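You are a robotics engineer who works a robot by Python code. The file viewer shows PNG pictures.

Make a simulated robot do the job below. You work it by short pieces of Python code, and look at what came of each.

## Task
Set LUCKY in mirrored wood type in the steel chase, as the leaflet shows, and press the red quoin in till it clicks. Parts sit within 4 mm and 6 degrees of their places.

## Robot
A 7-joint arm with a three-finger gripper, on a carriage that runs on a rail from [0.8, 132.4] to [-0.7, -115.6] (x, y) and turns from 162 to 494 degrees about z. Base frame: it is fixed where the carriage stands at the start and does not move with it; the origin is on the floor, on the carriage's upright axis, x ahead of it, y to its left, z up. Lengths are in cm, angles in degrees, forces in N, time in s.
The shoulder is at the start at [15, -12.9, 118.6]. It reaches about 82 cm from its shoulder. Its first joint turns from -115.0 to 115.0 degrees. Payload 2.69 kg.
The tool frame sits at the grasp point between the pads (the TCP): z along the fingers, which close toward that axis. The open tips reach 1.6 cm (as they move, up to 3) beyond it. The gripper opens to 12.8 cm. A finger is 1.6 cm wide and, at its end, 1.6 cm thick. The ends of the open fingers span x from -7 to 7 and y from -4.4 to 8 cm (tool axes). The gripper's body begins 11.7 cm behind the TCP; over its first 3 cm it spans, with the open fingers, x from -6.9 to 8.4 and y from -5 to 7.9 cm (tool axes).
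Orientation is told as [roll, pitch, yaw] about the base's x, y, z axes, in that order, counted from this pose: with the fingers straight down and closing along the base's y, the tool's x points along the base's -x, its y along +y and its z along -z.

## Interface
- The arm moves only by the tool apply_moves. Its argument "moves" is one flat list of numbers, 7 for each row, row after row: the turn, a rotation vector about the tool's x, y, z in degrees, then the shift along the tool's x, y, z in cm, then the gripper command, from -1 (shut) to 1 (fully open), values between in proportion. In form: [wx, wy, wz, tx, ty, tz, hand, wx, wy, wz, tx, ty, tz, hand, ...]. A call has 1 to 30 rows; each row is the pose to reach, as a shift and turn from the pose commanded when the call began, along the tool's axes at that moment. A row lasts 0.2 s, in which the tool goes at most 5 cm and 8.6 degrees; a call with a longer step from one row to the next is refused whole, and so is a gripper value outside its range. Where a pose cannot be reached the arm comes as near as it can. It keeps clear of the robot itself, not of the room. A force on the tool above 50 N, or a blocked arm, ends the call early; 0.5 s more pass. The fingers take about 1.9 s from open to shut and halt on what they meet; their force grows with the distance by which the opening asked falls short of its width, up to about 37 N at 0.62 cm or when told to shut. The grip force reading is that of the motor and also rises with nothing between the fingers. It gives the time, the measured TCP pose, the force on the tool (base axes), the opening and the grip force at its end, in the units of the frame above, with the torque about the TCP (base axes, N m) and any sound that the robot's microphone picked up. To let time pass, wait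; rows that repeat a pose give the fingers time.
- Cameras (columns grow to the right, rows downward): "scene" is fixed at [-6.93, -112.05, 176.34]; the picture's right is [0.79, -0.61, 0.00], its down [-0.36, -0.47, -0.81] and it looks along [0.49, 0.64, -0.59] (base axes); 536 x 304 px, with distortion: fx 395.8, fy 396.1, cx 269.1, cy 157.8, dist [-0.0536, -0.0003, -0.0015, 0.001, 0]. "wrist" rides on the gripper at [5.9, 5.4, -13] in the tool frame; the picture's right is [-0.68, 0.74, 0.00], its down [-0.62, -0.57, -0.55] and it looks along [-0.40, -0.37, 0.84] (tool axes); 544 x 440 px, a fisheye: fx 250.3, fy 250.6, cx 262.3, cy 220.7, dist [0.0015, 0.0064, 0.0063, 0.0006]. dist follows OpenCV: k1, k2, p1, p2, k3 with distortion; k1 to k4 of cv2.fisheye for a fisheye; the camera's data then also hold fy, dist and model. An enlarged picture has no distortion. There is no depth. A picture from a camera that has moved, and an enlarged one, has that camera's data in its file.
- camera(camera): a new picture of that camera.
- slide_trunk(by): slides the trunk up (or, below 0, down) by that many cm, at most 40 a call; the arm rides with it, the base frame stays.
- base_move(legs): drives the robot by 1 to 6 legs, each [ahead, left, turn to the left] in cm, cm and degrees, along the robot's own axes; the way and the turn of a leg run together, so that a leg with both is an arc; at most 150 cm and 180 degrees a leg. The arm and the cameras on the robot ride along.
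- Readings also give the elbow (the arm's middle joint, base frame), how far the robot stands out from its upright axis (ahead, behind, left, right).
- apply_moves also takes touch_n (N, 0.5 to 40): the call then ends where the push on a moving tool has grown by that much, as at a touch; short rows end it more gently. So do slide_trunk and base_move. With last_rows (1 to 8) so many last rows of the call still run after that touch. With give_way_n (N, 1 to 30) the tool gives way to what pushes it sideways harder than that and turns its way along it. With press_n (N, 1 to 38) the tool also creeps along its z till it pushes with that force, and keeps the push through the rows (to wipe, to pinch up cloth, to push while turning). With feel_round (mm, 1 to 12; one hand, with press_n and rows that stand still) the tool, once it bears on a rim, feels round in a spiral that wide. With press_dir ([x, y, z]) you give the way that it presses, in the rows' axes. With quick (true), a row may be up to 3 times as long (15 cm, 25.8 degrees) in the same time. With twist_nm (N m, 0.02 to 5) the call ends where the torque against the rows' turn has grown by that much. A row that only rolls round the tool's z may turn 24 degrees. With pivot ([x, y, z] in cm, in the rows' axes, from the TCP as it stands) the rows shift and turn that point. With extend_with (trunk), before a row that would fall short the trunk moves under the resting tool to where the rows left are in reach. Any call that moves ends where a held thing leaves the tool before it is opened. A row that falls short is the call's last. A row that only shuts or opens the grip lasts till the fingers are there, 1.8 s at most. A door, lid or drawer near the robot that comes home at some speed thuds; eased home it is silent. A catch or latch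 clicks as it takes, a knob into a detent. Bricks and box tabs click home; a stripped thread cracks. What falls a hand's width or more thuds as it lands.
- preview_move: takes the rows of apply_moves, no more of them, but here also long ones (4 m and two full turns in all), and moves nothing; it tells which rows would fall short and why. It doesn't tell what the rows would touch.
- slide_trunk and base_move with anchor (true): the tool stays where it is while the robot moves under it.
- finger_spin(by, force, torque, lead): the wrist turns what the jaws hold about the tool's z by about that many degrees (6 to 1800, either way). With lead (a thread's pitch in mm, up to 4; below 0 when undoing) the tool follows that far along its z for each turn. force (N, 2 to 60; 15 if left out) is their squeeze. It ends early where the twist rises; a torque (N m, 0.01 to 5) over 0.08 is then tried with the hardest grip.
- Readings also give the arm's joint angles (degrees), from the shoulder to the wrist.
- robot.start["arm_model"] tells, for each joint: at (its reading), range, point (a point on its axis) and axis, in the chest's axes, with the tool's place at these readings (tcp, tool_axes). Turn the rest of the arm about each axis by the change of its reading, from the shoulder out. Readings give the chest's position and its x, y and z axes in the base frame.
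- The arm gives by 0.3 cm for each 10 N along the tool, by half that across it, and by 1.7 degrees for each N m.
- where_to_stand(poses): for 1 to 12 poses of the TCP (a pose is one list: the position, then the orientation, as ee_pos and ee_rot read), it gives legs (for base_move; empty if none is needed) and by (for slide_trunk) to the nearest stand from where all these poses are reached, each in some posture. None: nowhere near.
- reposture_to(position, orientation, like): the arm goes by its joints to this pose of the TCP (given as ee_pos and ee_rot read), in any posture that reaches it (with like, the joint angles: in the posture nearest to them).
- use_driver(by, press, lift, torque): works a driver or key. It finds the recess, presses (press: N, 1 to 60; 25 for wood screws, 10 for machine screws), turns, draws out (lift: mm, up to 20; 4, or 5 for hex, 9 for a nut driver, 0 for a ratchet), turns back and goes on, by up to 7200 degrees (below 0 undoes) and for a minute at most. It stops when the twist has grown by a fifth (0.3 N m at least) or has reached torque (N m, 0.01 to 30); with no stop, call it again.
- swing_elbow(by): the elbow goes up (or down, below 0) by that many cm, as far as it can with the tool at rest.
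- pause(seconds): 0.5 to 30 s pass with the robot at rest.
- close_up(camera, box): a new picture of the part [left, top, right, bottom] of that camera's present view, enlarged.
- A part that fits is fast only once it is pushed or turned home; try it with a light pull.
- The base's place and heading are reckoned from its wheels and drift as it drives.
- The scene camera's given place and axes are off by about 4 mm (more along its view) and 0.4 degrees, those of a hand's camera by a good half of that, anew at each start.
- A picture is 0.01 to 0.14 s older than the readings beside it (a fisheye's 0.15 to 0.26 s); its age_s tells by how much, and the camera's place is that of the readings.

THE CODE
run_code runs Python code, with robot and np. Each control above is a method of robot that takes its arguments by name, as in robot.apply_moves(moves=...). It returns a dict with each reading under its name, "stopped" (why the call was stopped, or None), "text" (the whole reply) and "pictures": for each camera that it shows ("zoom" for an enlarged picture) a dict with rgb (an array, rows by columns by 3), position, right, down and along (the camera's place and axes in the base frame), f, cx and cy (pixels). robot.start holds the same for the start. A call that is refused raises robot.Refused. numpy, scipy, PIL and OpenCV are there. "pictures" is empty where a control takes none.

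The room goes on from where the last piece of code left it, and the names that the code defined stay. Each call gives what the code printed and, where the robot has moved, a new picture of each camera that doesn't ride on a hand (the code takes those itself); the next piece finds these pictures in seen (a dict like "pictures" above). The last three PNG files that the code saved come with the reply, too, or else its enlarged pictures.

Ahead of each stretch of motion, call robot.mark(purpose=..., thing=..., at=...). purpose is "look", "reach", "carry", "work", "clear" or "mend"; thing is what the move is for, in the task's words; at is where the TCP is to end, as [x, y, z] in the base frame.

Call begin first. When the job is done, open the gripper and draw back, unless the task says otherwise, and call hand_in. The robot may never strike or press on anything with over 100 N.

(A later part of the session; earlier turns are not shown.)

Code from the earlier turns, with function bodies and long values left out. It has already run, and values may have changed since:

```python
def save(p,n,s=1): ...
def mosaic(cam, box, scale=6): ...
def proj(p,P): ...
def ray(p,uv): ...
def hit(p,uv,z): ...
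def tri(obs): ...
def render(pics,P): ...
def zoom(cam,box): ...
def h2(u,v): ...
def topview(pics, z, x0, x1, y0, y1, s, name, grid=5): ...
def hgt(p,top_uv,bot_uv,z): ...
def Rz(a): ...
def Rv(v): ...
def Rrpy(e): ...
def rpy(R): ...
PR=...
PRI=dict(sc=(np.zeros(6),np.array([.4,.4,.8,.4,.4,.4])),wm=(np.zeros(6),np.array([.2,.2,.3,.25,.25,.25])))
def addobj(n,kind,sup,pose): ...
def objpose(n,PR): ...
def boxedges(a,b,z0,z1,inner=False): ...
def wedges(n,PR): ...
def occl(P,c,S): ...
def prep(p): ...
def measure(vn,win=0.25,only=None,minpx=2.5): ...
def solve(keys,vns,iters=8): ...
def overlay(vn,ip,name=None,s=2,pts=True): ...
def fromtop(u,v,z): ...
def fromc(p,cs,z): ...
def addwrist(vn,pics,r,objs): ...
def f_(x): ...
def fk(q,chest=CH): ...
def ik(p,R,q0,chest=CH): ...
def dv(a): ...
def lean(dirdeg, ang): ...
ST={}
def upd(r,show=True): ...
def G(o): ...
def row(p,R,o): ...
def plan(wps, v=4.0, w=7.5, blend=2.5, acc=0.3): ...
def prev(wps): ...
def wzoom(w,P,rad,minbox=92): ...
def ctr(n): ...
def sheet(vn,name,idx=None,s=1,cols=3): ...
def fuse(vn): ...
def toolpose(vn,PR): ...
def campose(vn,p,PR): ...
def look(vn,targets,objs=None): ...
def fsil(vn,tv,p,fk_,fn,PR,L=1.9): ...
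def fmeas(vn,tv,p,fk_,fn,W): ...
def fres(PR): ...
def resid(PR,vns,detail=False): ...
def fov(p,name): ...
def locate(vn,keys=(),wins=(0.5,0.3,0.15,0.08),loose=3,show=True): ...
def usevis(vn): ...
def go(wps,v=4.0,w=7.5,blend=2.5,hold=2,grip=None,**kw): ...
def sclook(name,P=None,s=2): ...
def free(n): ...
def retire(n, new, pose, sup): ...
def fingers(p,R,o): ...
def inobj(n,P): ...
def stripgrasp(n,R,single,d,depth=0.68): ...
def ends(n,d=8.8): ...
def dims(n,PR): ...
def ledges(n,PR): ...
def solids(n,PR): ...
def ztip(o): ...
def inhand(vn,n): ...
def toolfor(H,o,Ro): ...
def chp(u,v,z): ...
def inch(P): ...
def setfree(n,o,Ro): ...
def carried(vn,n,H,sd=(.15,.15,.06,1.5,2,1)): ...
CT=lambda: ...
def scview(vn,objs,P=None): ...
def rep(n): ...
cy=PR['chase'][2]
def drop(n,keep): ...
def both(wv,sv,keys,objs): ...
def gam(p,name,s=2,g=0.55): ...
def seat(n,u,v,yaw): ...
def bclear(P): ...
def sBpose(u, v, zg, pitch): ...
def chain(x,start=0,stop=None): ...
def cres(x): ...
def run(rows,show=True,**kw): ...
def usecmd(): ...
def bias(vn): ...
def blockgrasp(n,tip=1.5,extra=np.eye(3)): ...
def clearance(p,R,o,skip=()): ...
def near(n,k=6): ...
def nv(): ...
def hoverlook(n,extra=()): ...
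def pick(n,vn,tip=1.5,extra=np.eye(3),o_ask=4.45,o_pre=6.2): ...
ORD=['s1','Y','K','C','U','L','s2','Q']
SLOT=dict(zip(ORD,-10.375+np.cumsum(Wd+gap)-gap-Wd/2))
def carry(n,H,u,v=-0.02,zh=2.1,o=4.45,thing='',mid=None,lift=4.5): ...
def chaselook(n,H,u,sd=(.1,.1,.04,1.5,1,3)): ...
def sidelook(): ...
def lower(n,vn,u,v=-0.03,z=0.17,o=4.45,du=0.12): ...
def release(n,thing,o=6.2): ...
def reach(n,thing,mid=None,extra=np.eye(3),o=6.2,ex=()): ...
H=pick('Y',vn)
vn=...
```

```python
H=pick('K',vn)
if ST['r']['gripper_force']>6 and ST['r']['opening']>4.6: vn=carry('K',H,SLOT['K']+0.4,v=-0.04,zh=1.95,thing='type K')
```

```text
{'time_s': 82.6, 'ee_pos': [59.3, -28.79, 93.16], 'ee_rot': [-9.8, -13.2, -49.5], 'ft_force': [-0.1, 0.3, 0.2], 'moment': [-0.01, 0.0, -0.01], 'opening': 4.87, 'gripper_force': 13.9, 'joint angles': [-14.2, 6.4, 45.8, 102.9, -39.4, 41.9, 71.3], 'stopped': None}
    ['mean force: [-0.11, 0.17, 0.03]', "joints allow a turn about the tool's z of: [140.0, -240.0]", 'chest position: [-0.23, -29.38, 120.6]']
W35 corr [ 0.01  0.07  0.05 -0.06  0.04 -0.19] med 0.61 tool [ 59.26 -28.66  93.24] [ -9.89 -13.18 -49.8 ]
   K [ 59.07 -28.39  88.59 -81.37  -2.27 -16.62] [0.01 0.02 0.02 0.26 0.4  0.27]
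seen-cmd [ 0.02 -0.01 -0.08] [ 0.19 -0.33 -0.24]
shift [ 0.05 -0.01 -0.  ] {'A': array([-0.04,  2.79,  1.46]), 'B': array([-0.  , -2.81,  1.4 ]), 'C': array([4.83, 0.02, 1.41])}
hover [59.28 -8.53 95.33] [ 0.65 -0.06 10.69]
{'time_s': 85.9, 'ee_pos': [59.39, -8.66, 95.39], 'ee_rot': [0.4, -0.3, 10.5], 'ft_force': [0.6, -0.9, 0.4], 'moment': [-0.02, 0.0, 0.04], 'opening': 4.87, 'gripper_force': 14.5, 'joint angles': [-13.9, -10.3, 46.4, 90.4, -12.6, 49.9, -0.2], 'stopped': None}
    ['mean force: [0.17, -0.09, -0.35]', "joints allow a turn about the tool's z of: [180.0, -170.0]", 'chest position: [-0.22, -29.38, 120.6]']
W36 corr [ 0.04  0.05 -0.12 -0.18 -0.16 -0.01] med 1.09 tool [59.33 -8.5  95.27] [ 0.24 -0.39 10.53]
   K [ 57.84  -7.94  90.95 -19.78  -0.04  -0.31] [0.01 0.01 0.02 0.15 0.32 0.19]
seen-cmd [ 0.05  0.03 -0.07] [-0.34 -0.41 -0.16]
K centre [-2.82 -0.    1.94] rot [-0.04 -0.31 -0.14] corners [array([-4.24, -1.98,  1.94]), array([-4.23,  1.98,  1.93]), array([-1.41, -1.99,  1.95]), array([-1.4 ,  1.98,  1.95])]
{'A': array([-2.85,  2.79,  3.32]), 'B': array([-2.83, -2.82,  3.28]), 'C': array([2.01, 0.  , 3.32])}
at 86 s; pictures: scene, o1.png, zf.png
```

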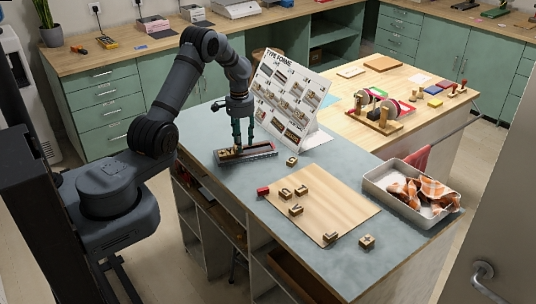

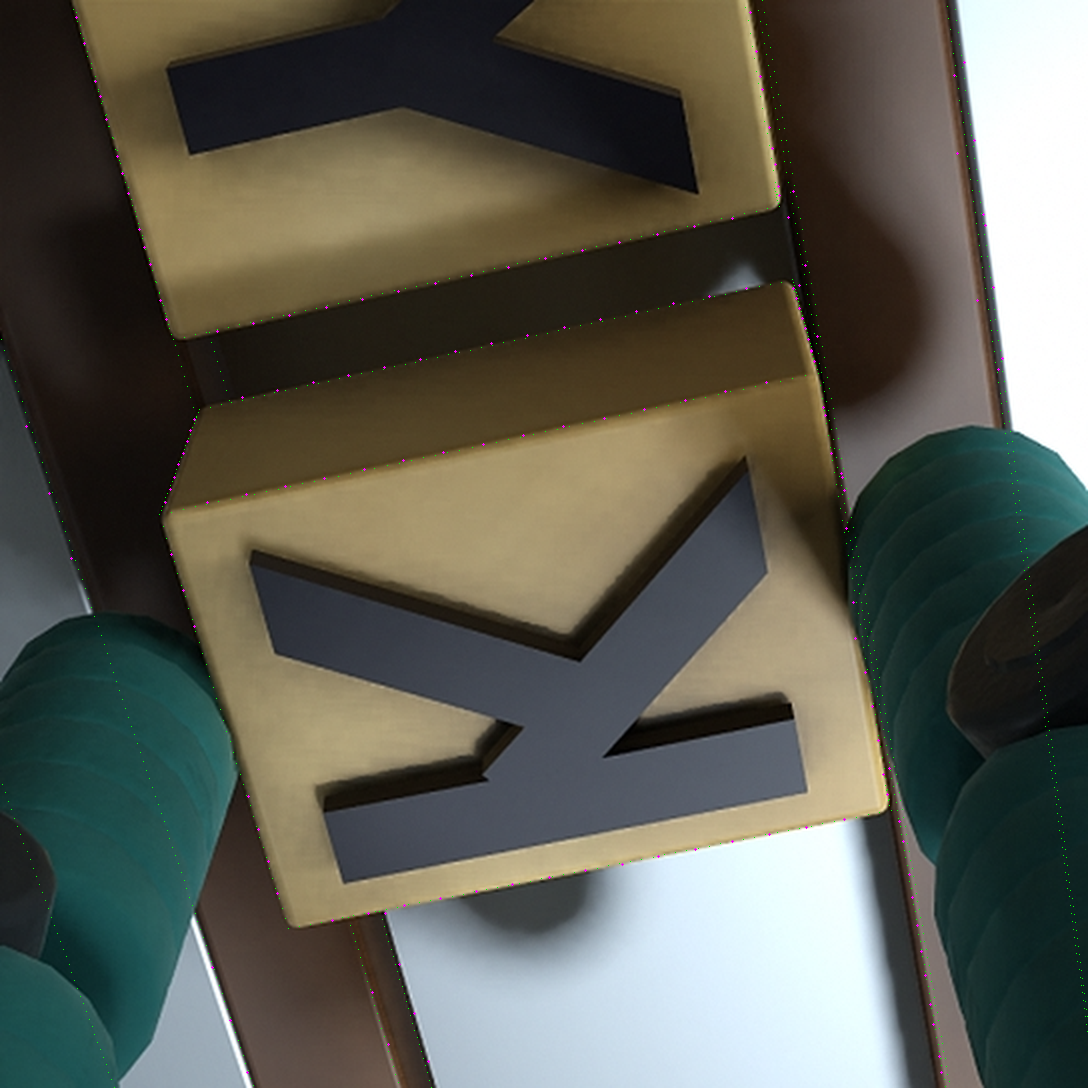

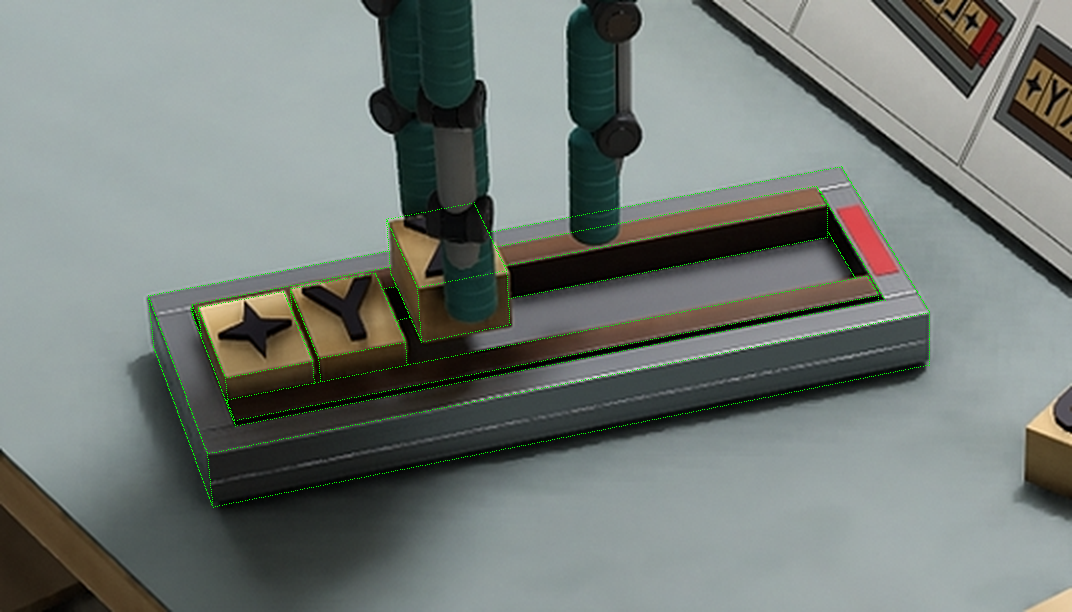

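```python
vn=lower('K',vn,SLOT['K']-0.10,v=-0.05,z=0.22,du=0.35)
```

```text
{'time_s': 88.1, 'ee_pos': [58.76, -8.42, 93.49], 'ee_rot': [0.6, 0.0, 10.6], 'ft_force': [0.1, 0.6, -0.1], 'moment': [-0.03, -0.02, 0.0], 'opening': 4.87, 'gripper_force': 13.8, 'joint angles': [-14.0, -10.6, 48.2, 92.0, -10.9, 46.2, 0.6], 'stopped': None}
    ['mean force: [0.54, -0.23, -0.21]', "joints allow a turn about the tool's z of: [180.0, -180.0]", 'chest position: [-0.21, -29.39, 120.6]']
W37 corr [ 0.04  0.12 -0.06 -0.3  -0.19 -0.13] med 0.94 tool [58.77 -8.32 93.54] [ 0.33 -0.13 10.46]
   K [ 57.31  -7.77  89.27 -19.91   0.07  -2.78] [0.02 0.02 0.03 0.2  0.56 0.41]
seen-cmd [ 0.05  0.05 -0.08] [-0.3  -0.13 -0.24]
K centre [-3.38 -0.02  0.27] rot [ 0.07 -2.78 -0.27] corners [array([-4.81, -1.99,  0.19]), array([-4.79,  1.98,  0.2 ]), array([-1.98, -2.01,  0.33]), array([-1.96,  1.96,  0.34])]
{'A': array([-3.44,  2.77,  1.59]), 'B': array([-3.43, -2.83,  1.56]), 'C': array([ 1.41, -0.02,  1.57])}
at 88 s; pictures: scene, o1.png, zf.png
```

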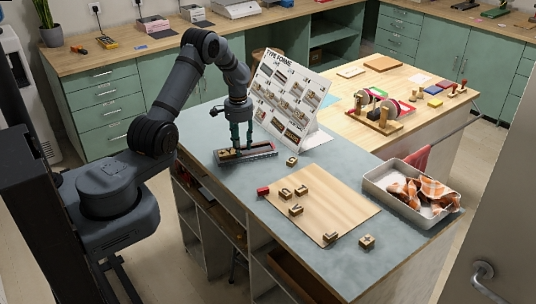

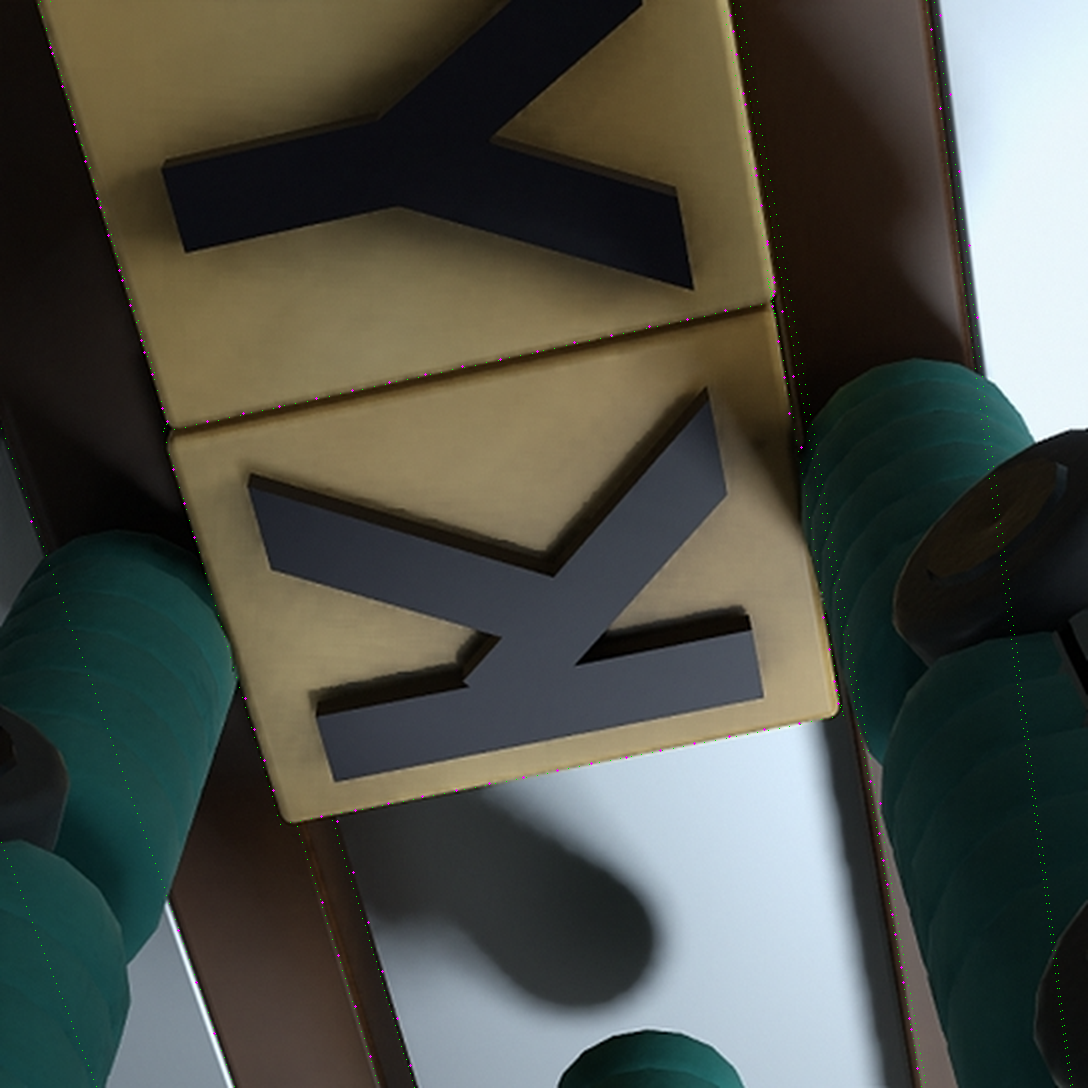

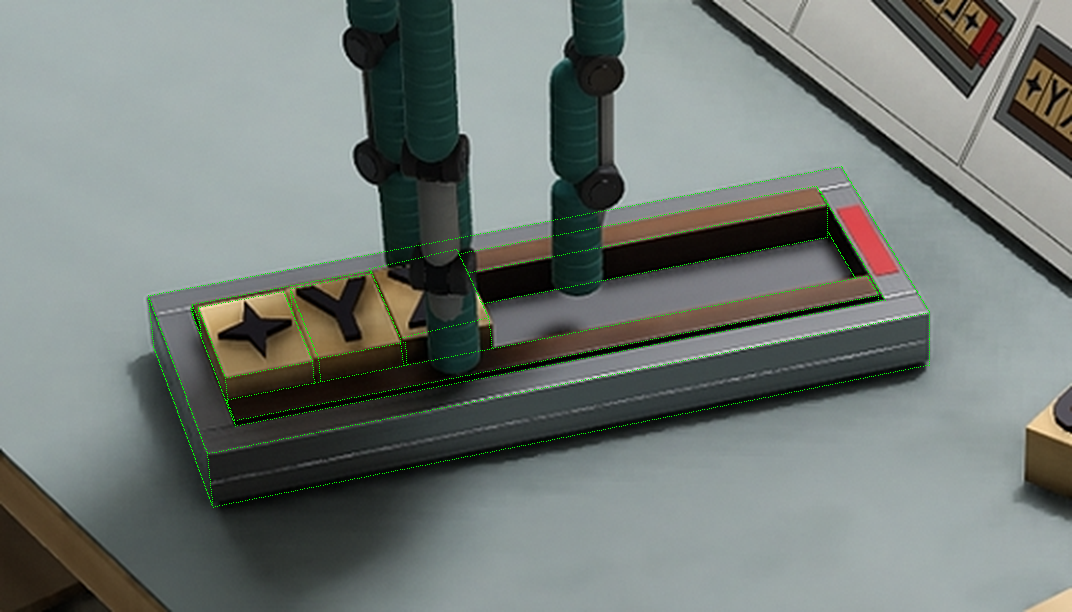

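```python
def release(n,thing,o=6.2):
    usecmd(); robot.mark(purpose='clear',thing=thing,at=[float(x) for x in ST['p']])
    c=inch(objpose(n,PR)[0]); run([row(ST['p'],ST['R'],o)]*2); u=c[0]
    vn=nv(); look(vn,[(chp(u,0,1.8),3.6),(chp(max(u-4,-10.5),-2.5,1.2),3.2),(chp(max(u-4,-10.5),2.5,1.2),3.2),(chp(min(u+5,10),0,1),4.5),(chp(10,0,1),4.5),(chp(-9.5,0,1),4.5)])
    drop(n,[vn]); seat(n,c[0],c[1],cy); K=ORD[max(0,ORD.index(n)-3):ORD.index(n)+1]
    for k in K: PRI[k]=(PR[k].copy(),np.array([.1,.1,1]))
    locate(vn,K,wins=(0.2,0.12,0.06),show=False); scview('Sx',['chase','sA','sB']+ORD[:ORD.index(n)+1])
    for k in K: print(k,'seated',inch(objpose(k,PR)[0]),round(PR[k][2]-cy,2),'slot',round(SLOT[k],2))
    sheet(vn,'o2.png',[0,1,2]); d=resid(PR,[vn],True); m=np.median(np.abs(d[(vn,n)])); print('fit',m)
    return m<0.035 and abs(inch(objpose(n,PR)[0])[0]-SLOT[n])<0.3
if release('K','type K'): vn=reach('C','type C',ex=[(chp(9.5,0,1),4.5),(chp(-3,0,1),4.5)])
```

```text
{'time_s': 89.1, 'ee_pos': [58.77, -8.42, 93.49], 'ee_rot': [0.8, 0.0, 10.6], 'ft_force': [-0.2, -0.5, 0.1], 'moment': [-0.02, 0.01, 0.0], 'opening': 6.18, 'gripper_force': 0.0, 'joint angles': [-13.9, -10.6, 48.2, 91.9, -10.9, 46.2, 0.6], 'stopped': None}
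    ['mean force: [-0.1, -0.16, 0.17]', "joints allow a turn about the tool's z of: [180.0, -180.0]", 'chest position: [-0.23, -29.38, 120.6]']
s1 seated [-9.01 -0.07  0.  ] -0.03 slot -9.01
Y seated [-6.23  0.01  0.  ] -0.06 slot -6.17
K seated [-3.43 -0.04  0.  ] -0.04 slot -3.28
fit 0.0049111642712960394
C [ 70.17 -22.57  92.53] [  0.     0.   137.95] {'A': [(0.59, 'C'), (8.04, 'chase')], 'B': [(0.59, 'C'), (6.8, 'chase')], 'C': [(1.32, 'chase'), (2.65, 'sA')]}
{'time_s': 94.0, 'ee_pos': [70.19, -22.51, 94.87], 'ee_rot': [0.1, -0.2, 137.9], 'ft_force': [-0.1, -0.8, 0.2], 'moment': [0.0, -0.01, -0.01], 'opening': 6.18, 'gripper_force': 0.1, 'joint angles': [4.1, -13.9, 62.8, 55.0, -20.3, 73.3, -149.0], 'stopped': None}
    ['mean force: [-0.21, 0.14, -0.37]', "joints allow a turn about the tool's z of: [340.0, -20.0]", 'chest position: [-0.23, -29.38, 120.6]']
W39 corr [ 0.11 -0.06  0.05  0.02 -0.1  -0.11] med 0.93 tool [ 70.15 -22.59  94.9 ] [ -0.03  -0.07 137.78]
   C [ 70.64 -24.14 107.89] [0.01 0.01 0.2 ]
seen-cmd [-0.02 -0.02 -0.03] [ 0.07  0.03 -0.17]
moved by [-0.02 -0.03 -0.06]
at 94 s; pictures: scene, o2.png, o1.png, zf.png
```

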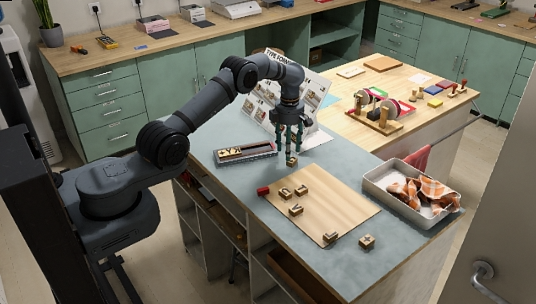

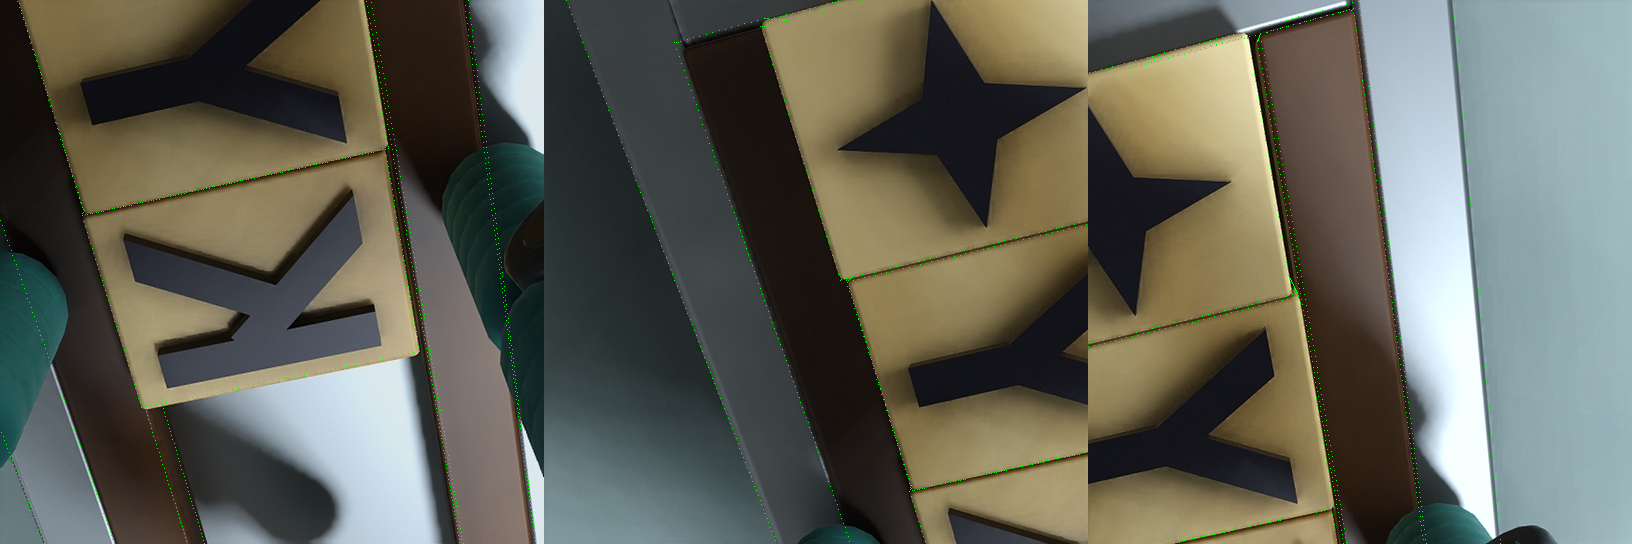

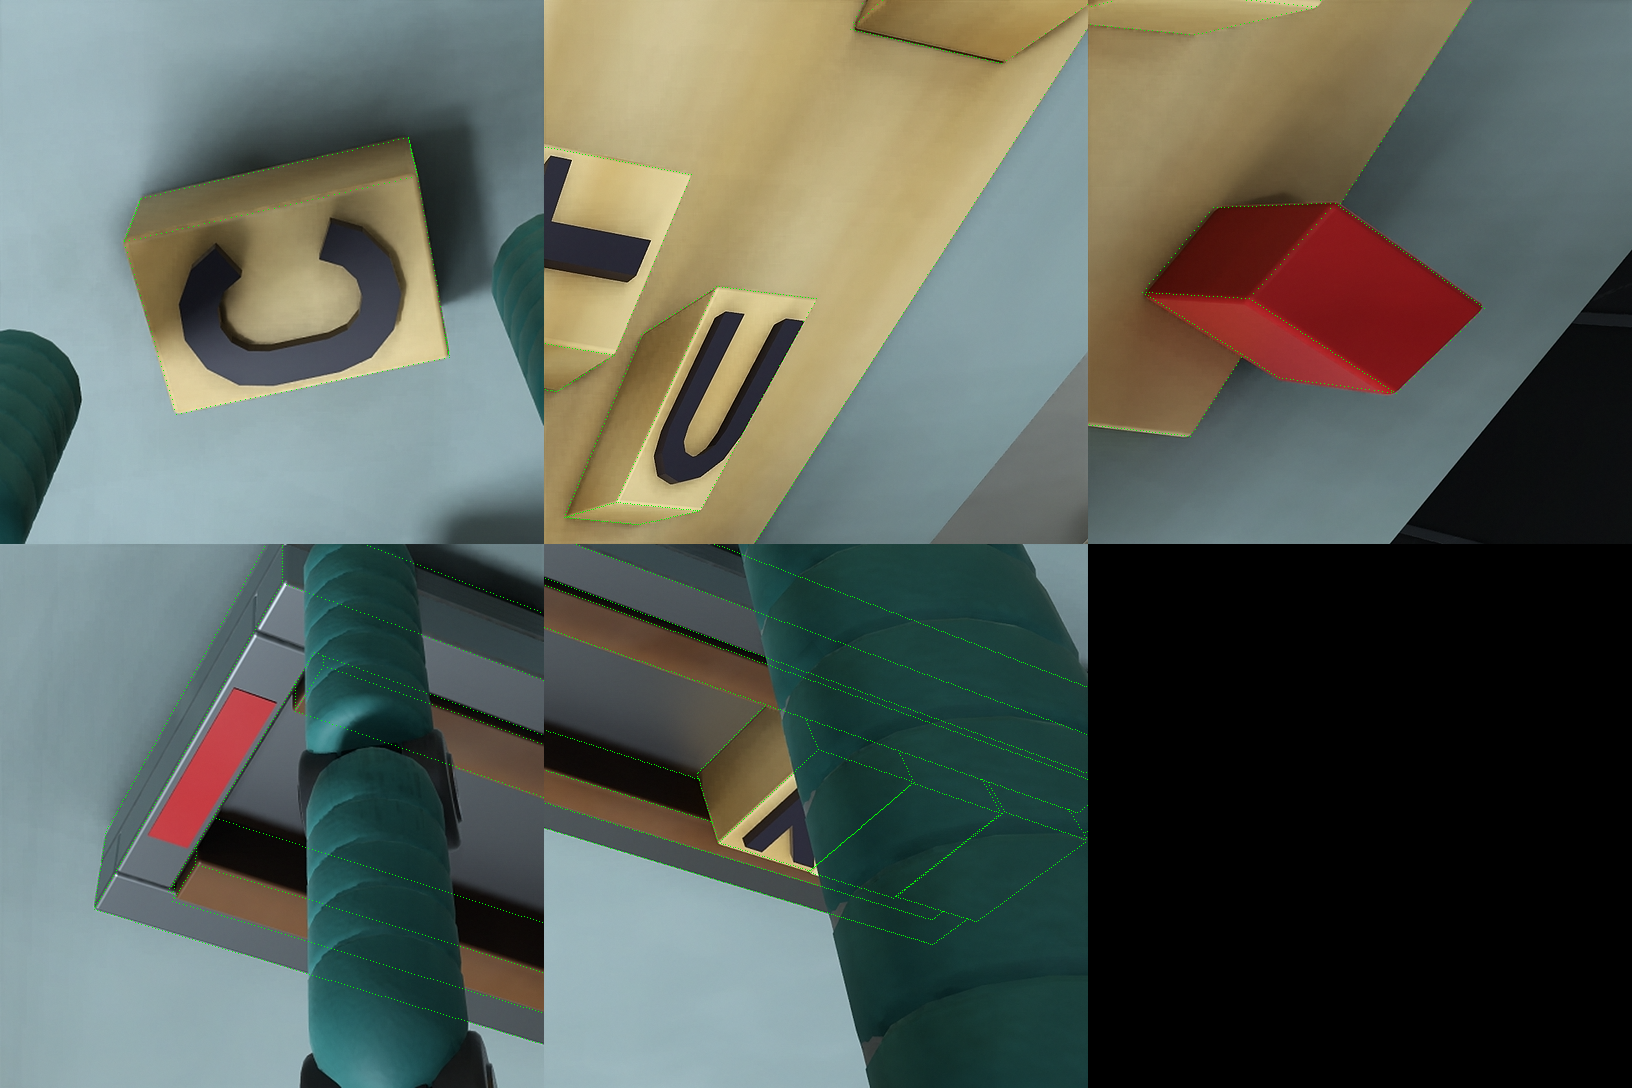

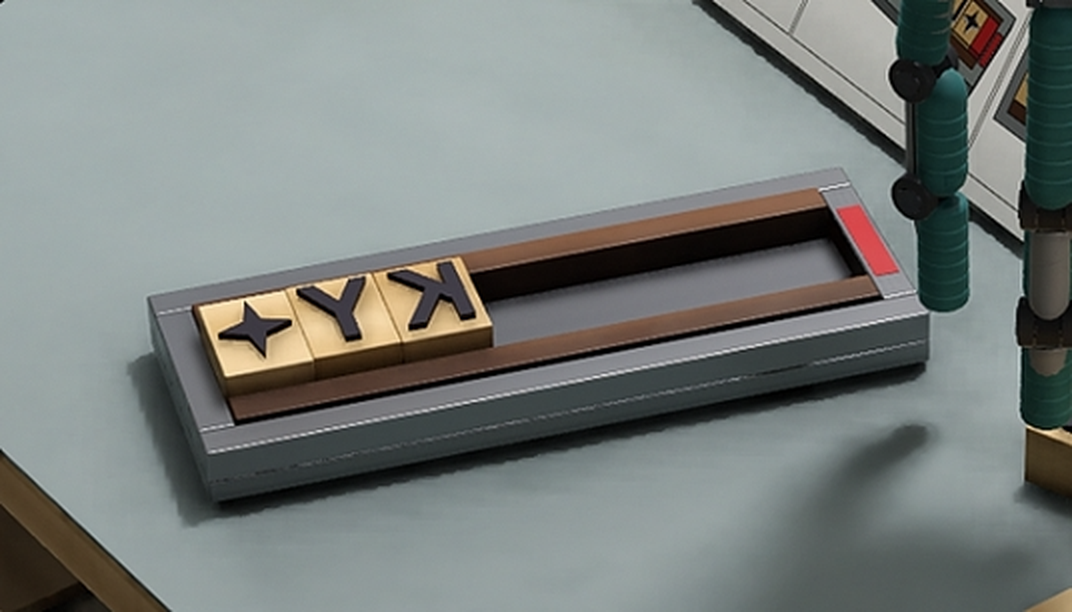

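```python
H=pick('C',vn)
if ST['r']['gripper_force']>6 and ST['r']['opening']>4.6: vn=carry('C',H,SLOT['C']+0.25,v=-0.03,zh=1.95,thing='type C')
```

```text
{'time_s': 96.1, 'ee_pos': [70.13, -22.58, 92.54], 'ee_rot': [0.1, -0.2, 137.9], 'ft_force': [-0.3, -0.3, -0.9], 'moment': [-0.01, 0.02, 0.02], 'opening': 4.83, 'gripper_force': 14.2, 'joint angles': [4.3, -14.0, 65.5, 55.1, -19.2, 69.8, -147.8], 'stopped': None}
    ['mean force: [0.3, -0.1, 0.26]', "joints allow a turn about the tool's z of: [340.0, -20.0]", 'chest position: [-0.23, -29.38, 120.6]']
W40 corr [ 0.17 -0.06 -0.14 -0.21 -0.03 -0.15] med 0.79 tool [ 70.18 -22.61  92.44] [  0.17   0.04 137.76]
   C [ 70.64 -24.15  88.1  108.26   0.54  -0.84] [0.01 0.02 0.02 0.19 0.38 0.31]
seen-cmd [ 0.02 -0.01 -0.11] [-0.09  0.11 -0.31]
shift [-0.01 -0.01  0.03] {'A': array([0.04, 2.77, 1.37]), 'B': array([-0.01, -2.8 ,  1.41]), 'C': array([ 4.83, -0.06,  1.31])}
hover [61.83 -9.4  95.27] [0.11 1.04 9.84]
{'time_s': 101.0, 'ee_pos': [61.8, -9.47, 95.34], 'ee_rot': [0.2, 0.7, 10.0], 'ft_force': [0.3, -0.2, 0.3], 'moment': [-0.01, 0.02, 0.04], 'opening': 4.83, 'gripper_force': 14.2, 'joint angles': [-13.5, -8.6, 50.7, 80.9, -14.8, 57.3, -3.9], 'stopped': None}
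    ['mean force: [-0.34, 0.12, -0.34]', "joints allow a turn about the tool's z of: [190.0, -170.0]", 'chest position: [-0.22, -29.38, 120.6]']
W41 corr [ 0.05  0.08 -0.01 -0.17 -0.06 -0.16] med 0.93 tool [61.88 -9.38 95.27] [-0.01  0.63  9.77]
   C [ 60.33  -8.81  90.97 -19.88  -0.24   0.04] [0.01 0.01 0.02 0.16 0.33 0.21]
seen-cmd [0.05 0.03 0.  ] [-0.05 -0.42 -0.07]
C centre [-0.19  0.02  1.96] rot [-0.24  0.04 -0.23] corners [array([-1.47, -1.96,  1.97]), array([-1.45,  2.01,  1.95]), array([ 1.08, -1.97,  1.96]), array([1.1 , 1.99, 1.95])]
{'A': array([-0.15,  2.79,  3.31]), 'B': array([-0.2 , -2.78,  3.34]), 'C': array([ 4.65, -0.04,  3.28])}
at 101 s; pictures: scene, o1.png, zf.png
```

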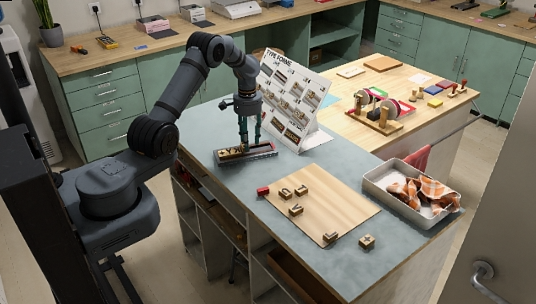

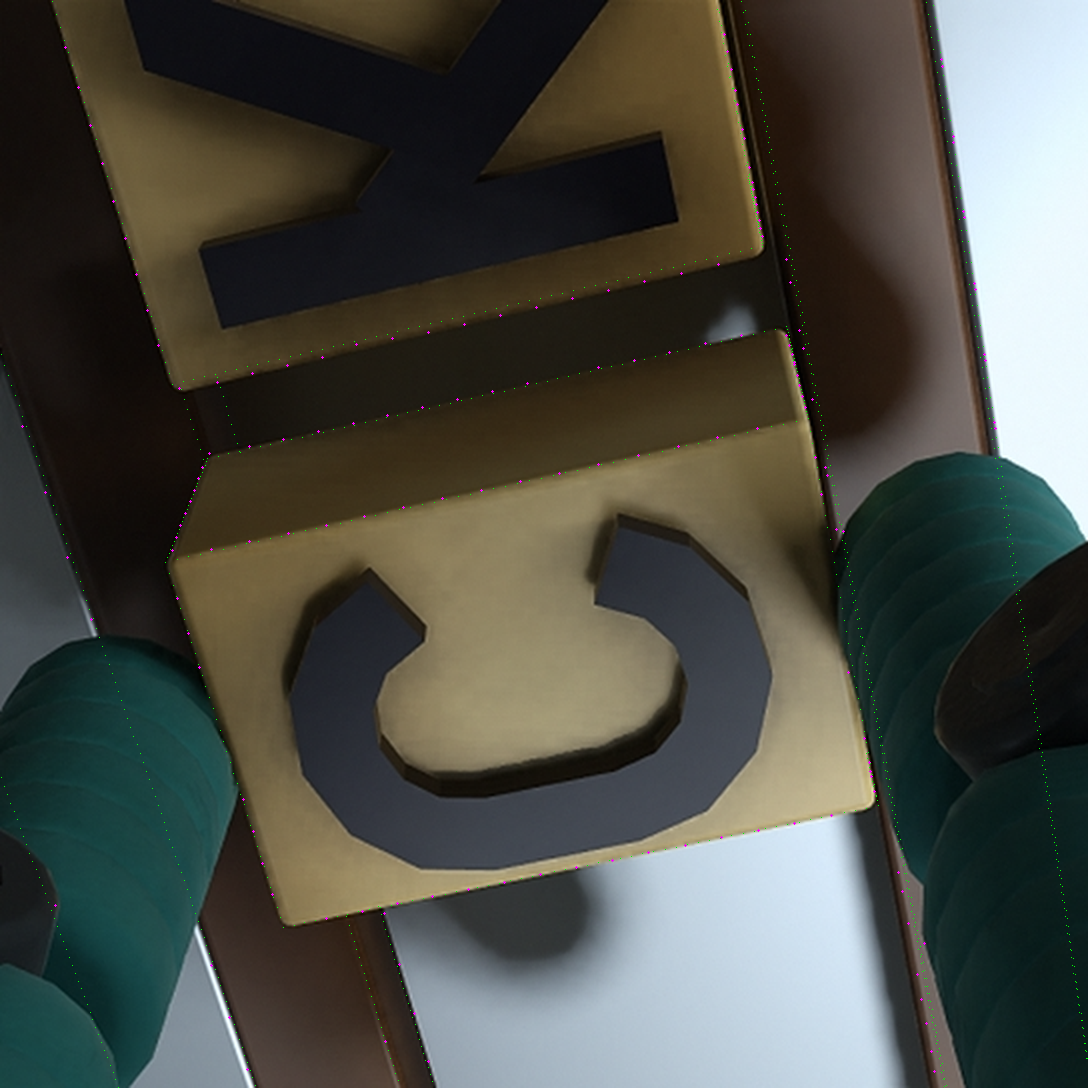

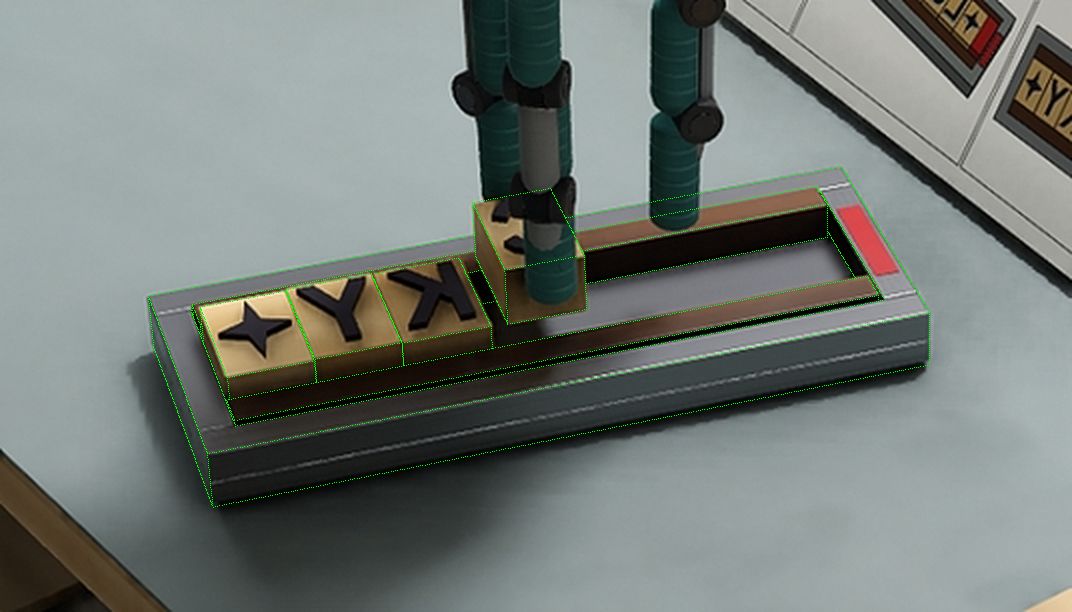

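```python
seat('K',-3.39,-0.04,cy)
vn=lower('C',vn,SLOT['C']-0.10,v=-0.04,z=0.22,du=0.3)
```

```text
{'time_s': 103.2, 'ee_pos': [61.41, -9.49, 93.35], 'ee_rot': [0.2, 0.7, 10.1], 'ft_force': [-0.3, 0.3, 0.2], 'moment': [0.04, -0.03, -0.04], 'opening': 4.83, 'gripper_force': 14.0, 'joint angles': [-13.5, -8.8, 52.3, 82.5, -13.6, 53.4, -2.5], 'stopped': None}
    ['mean force: [-0.09, 0.15, 0.03]', "joints allow a turn about the tool's z of: [190.0, -170.0]", 'chest position: [-0.23, -29.38, 120.6]']
W42 corr [ 0.15  0.04  0.04 -0.13  0.06 -0.16] med 1.33 tool [61.5  -9.31 93.46] [0.09 0.74 9.84]
   C [ 59.94  -8.7   89.18 -19.88   0.94  -3.25] [0.03 0.02 0.02 0.18 0.43 0.59]
seen-cmd [ 0.09  0.   -0.08] [ 0.03 -0.29 -0.  ]
C centre [-0.59 -0.01  0.17] rot [ 0.94 -3.25 -0.27] corners [array([-1.87, -1.99,  0.06]), array([-1.86,  1.98,  0.13]), array([ 0.67, -2.  ,  0.21]), array([0.69, 1.97, 0.27])]
{'A': array([-0.53,  2.72,  1.5 ]), 'B': array([-0.58, -2.85,  1.53]), 'C': array([ 4.27, -0.11,  1.46])}
at 103 s; pictures: scene, o1.png, zf.png
```

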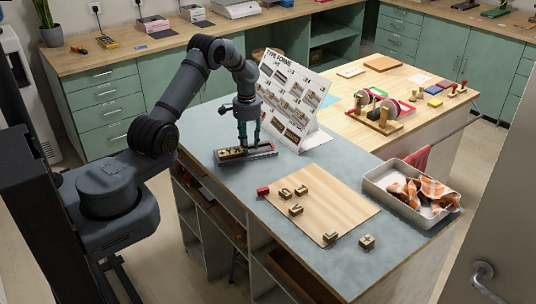

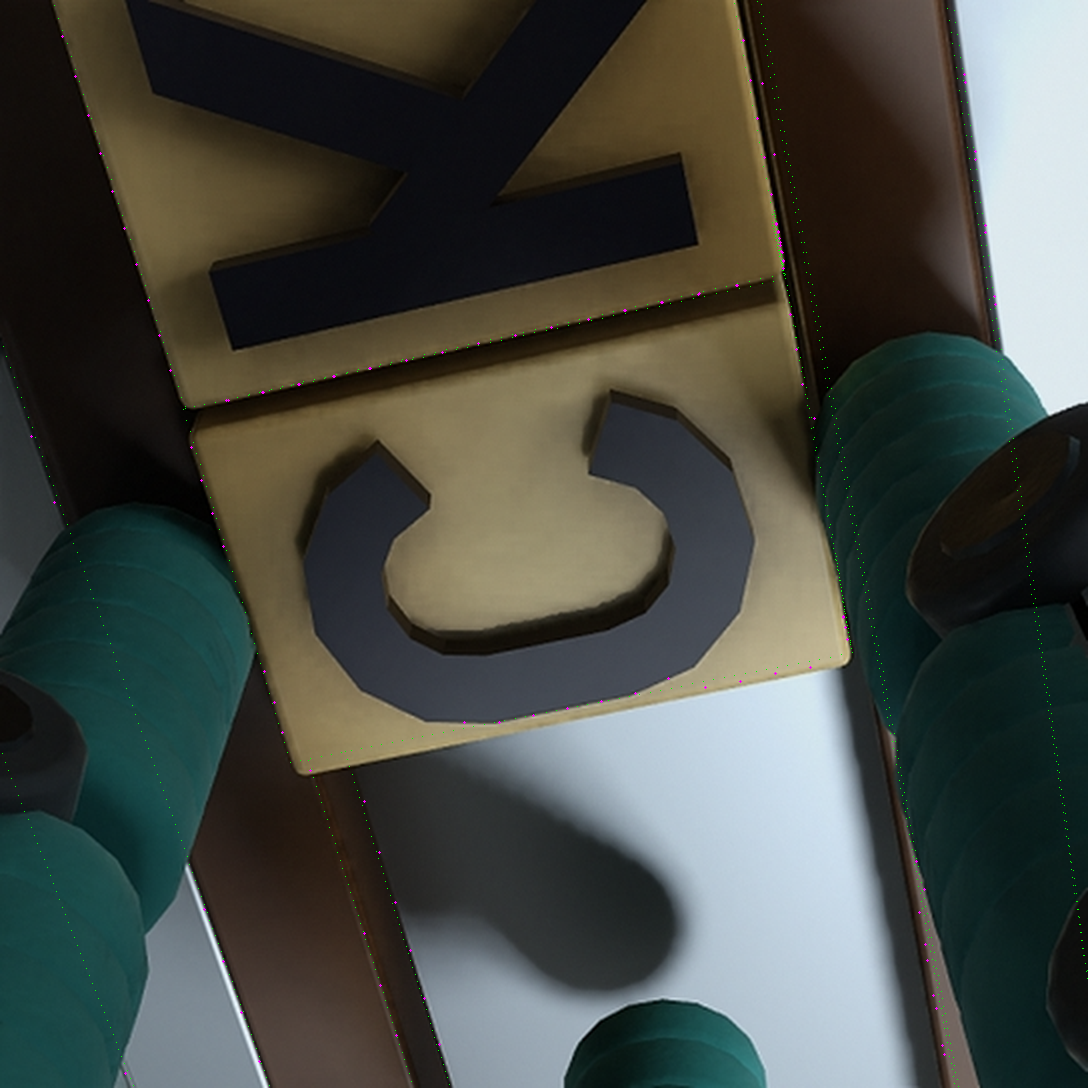

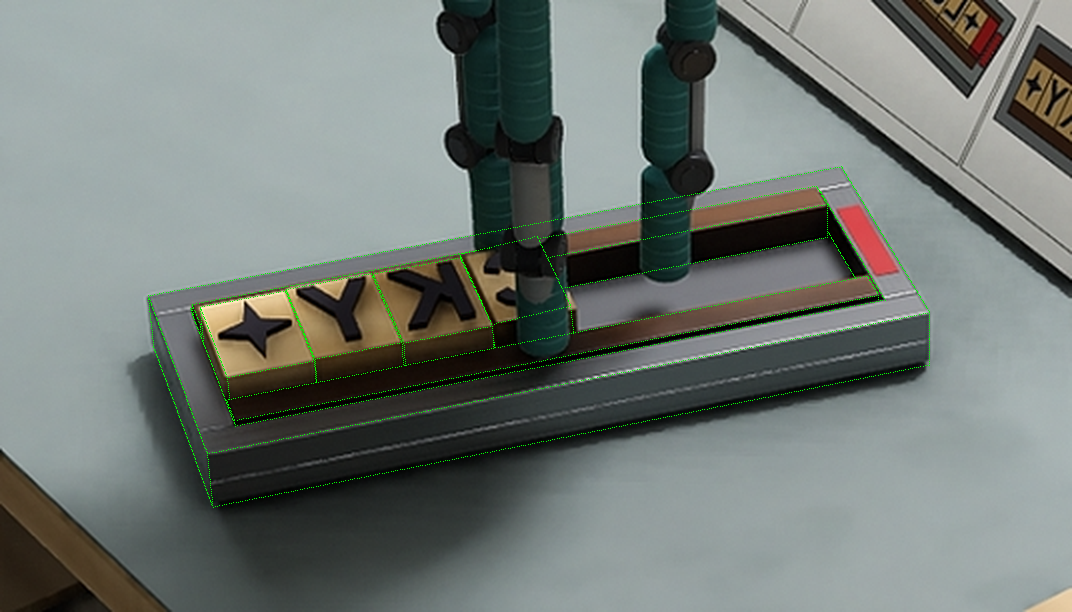

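```python
plan.__defaults__=(4.0,8.3,2.5,0.3)
ok=release('C','type C')
if ok: vn=reach('U','type U')
```

```text
{'time_s': 104.2, 'ee_pos': [61.41, -9.49, 93.35], 'ee_rot': [0.2, 0.7, 10.1], 'ft_force': [0.5, 0.1, -0.7], 'moment': [-0.01, 0.01, 0.0], 'opening': 6.21, 'gripper_force': 0.0, 'joint angles': [-13.5, -8.8, 52.3, 82.5, -13.6, 53.4, -2.5], 'stopped': None}
    ['mean force: [0.27, 0.26, 0.24]', "joints allow a turn about the tool's z of: [190.0, -170.0]", 'chest position: [-0.23, -29.38, 120.6]']
s1 seated [-9.1  -0.07  0.  ] -0.23 slot -9.01
Y seated [-6.31  0.01  0.  ] 0.06 slot -6.17
K seated [-3.33 -0.04  0.  ] -0.31 slot -3.28
C seated [-0.63 -0.06  0.  ] -0.27 slot -0.49
fit 0.006968416318581555
U [ 55.31 -36.94  93.12] [   0.      0.   -148.66] {'A': [(0.59, 'U'), (1.96, 'T')], 'B': [(0.59, 'U'), (2.94, 'Q')], 'C': [(3.39, 'U'), (3.97, 'Q')]}
{'time_s': 109.5, 'ee_pos': [55.27, -36.92, 95.33], 'ee_rot': [0.0, 0.2, -148.5], 'ft_force': [0.4, -0.9, 0.0], 'moment': [0.0, 0.01, -0.01], 'opening': 6.21, 'gripper_force': 0.1, 'joint angles': [-12.7, 30.0, 37.8, 109.9, -9.5, 37.3, 121.1], 'stopped': None}
    ['mean force: [0.2, -0.29, -0.22]', "joints allow a turn about the tool's z of: [60.0, -310.0]", 'chest position: [-0.22, -29.39, 120.6]']
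W44 corr [ 0.02  0.05 -0.   -0.08  0.13 -0.11] med 0.68 tool [ 55.24 -36.88  95.32] [   0.01   -0.08 -148.6 ]
   U [ 56.92 -36.91 181.52] [0.01 0.01 0.17]
seen-cmd [-0.07  0.06 -0.19] [-0.05  0.06  0.06]
moved by [-0.01 -0.01  0.18]
at 110 s; pictures: scene, o2.png, o1.png, zf.png
```

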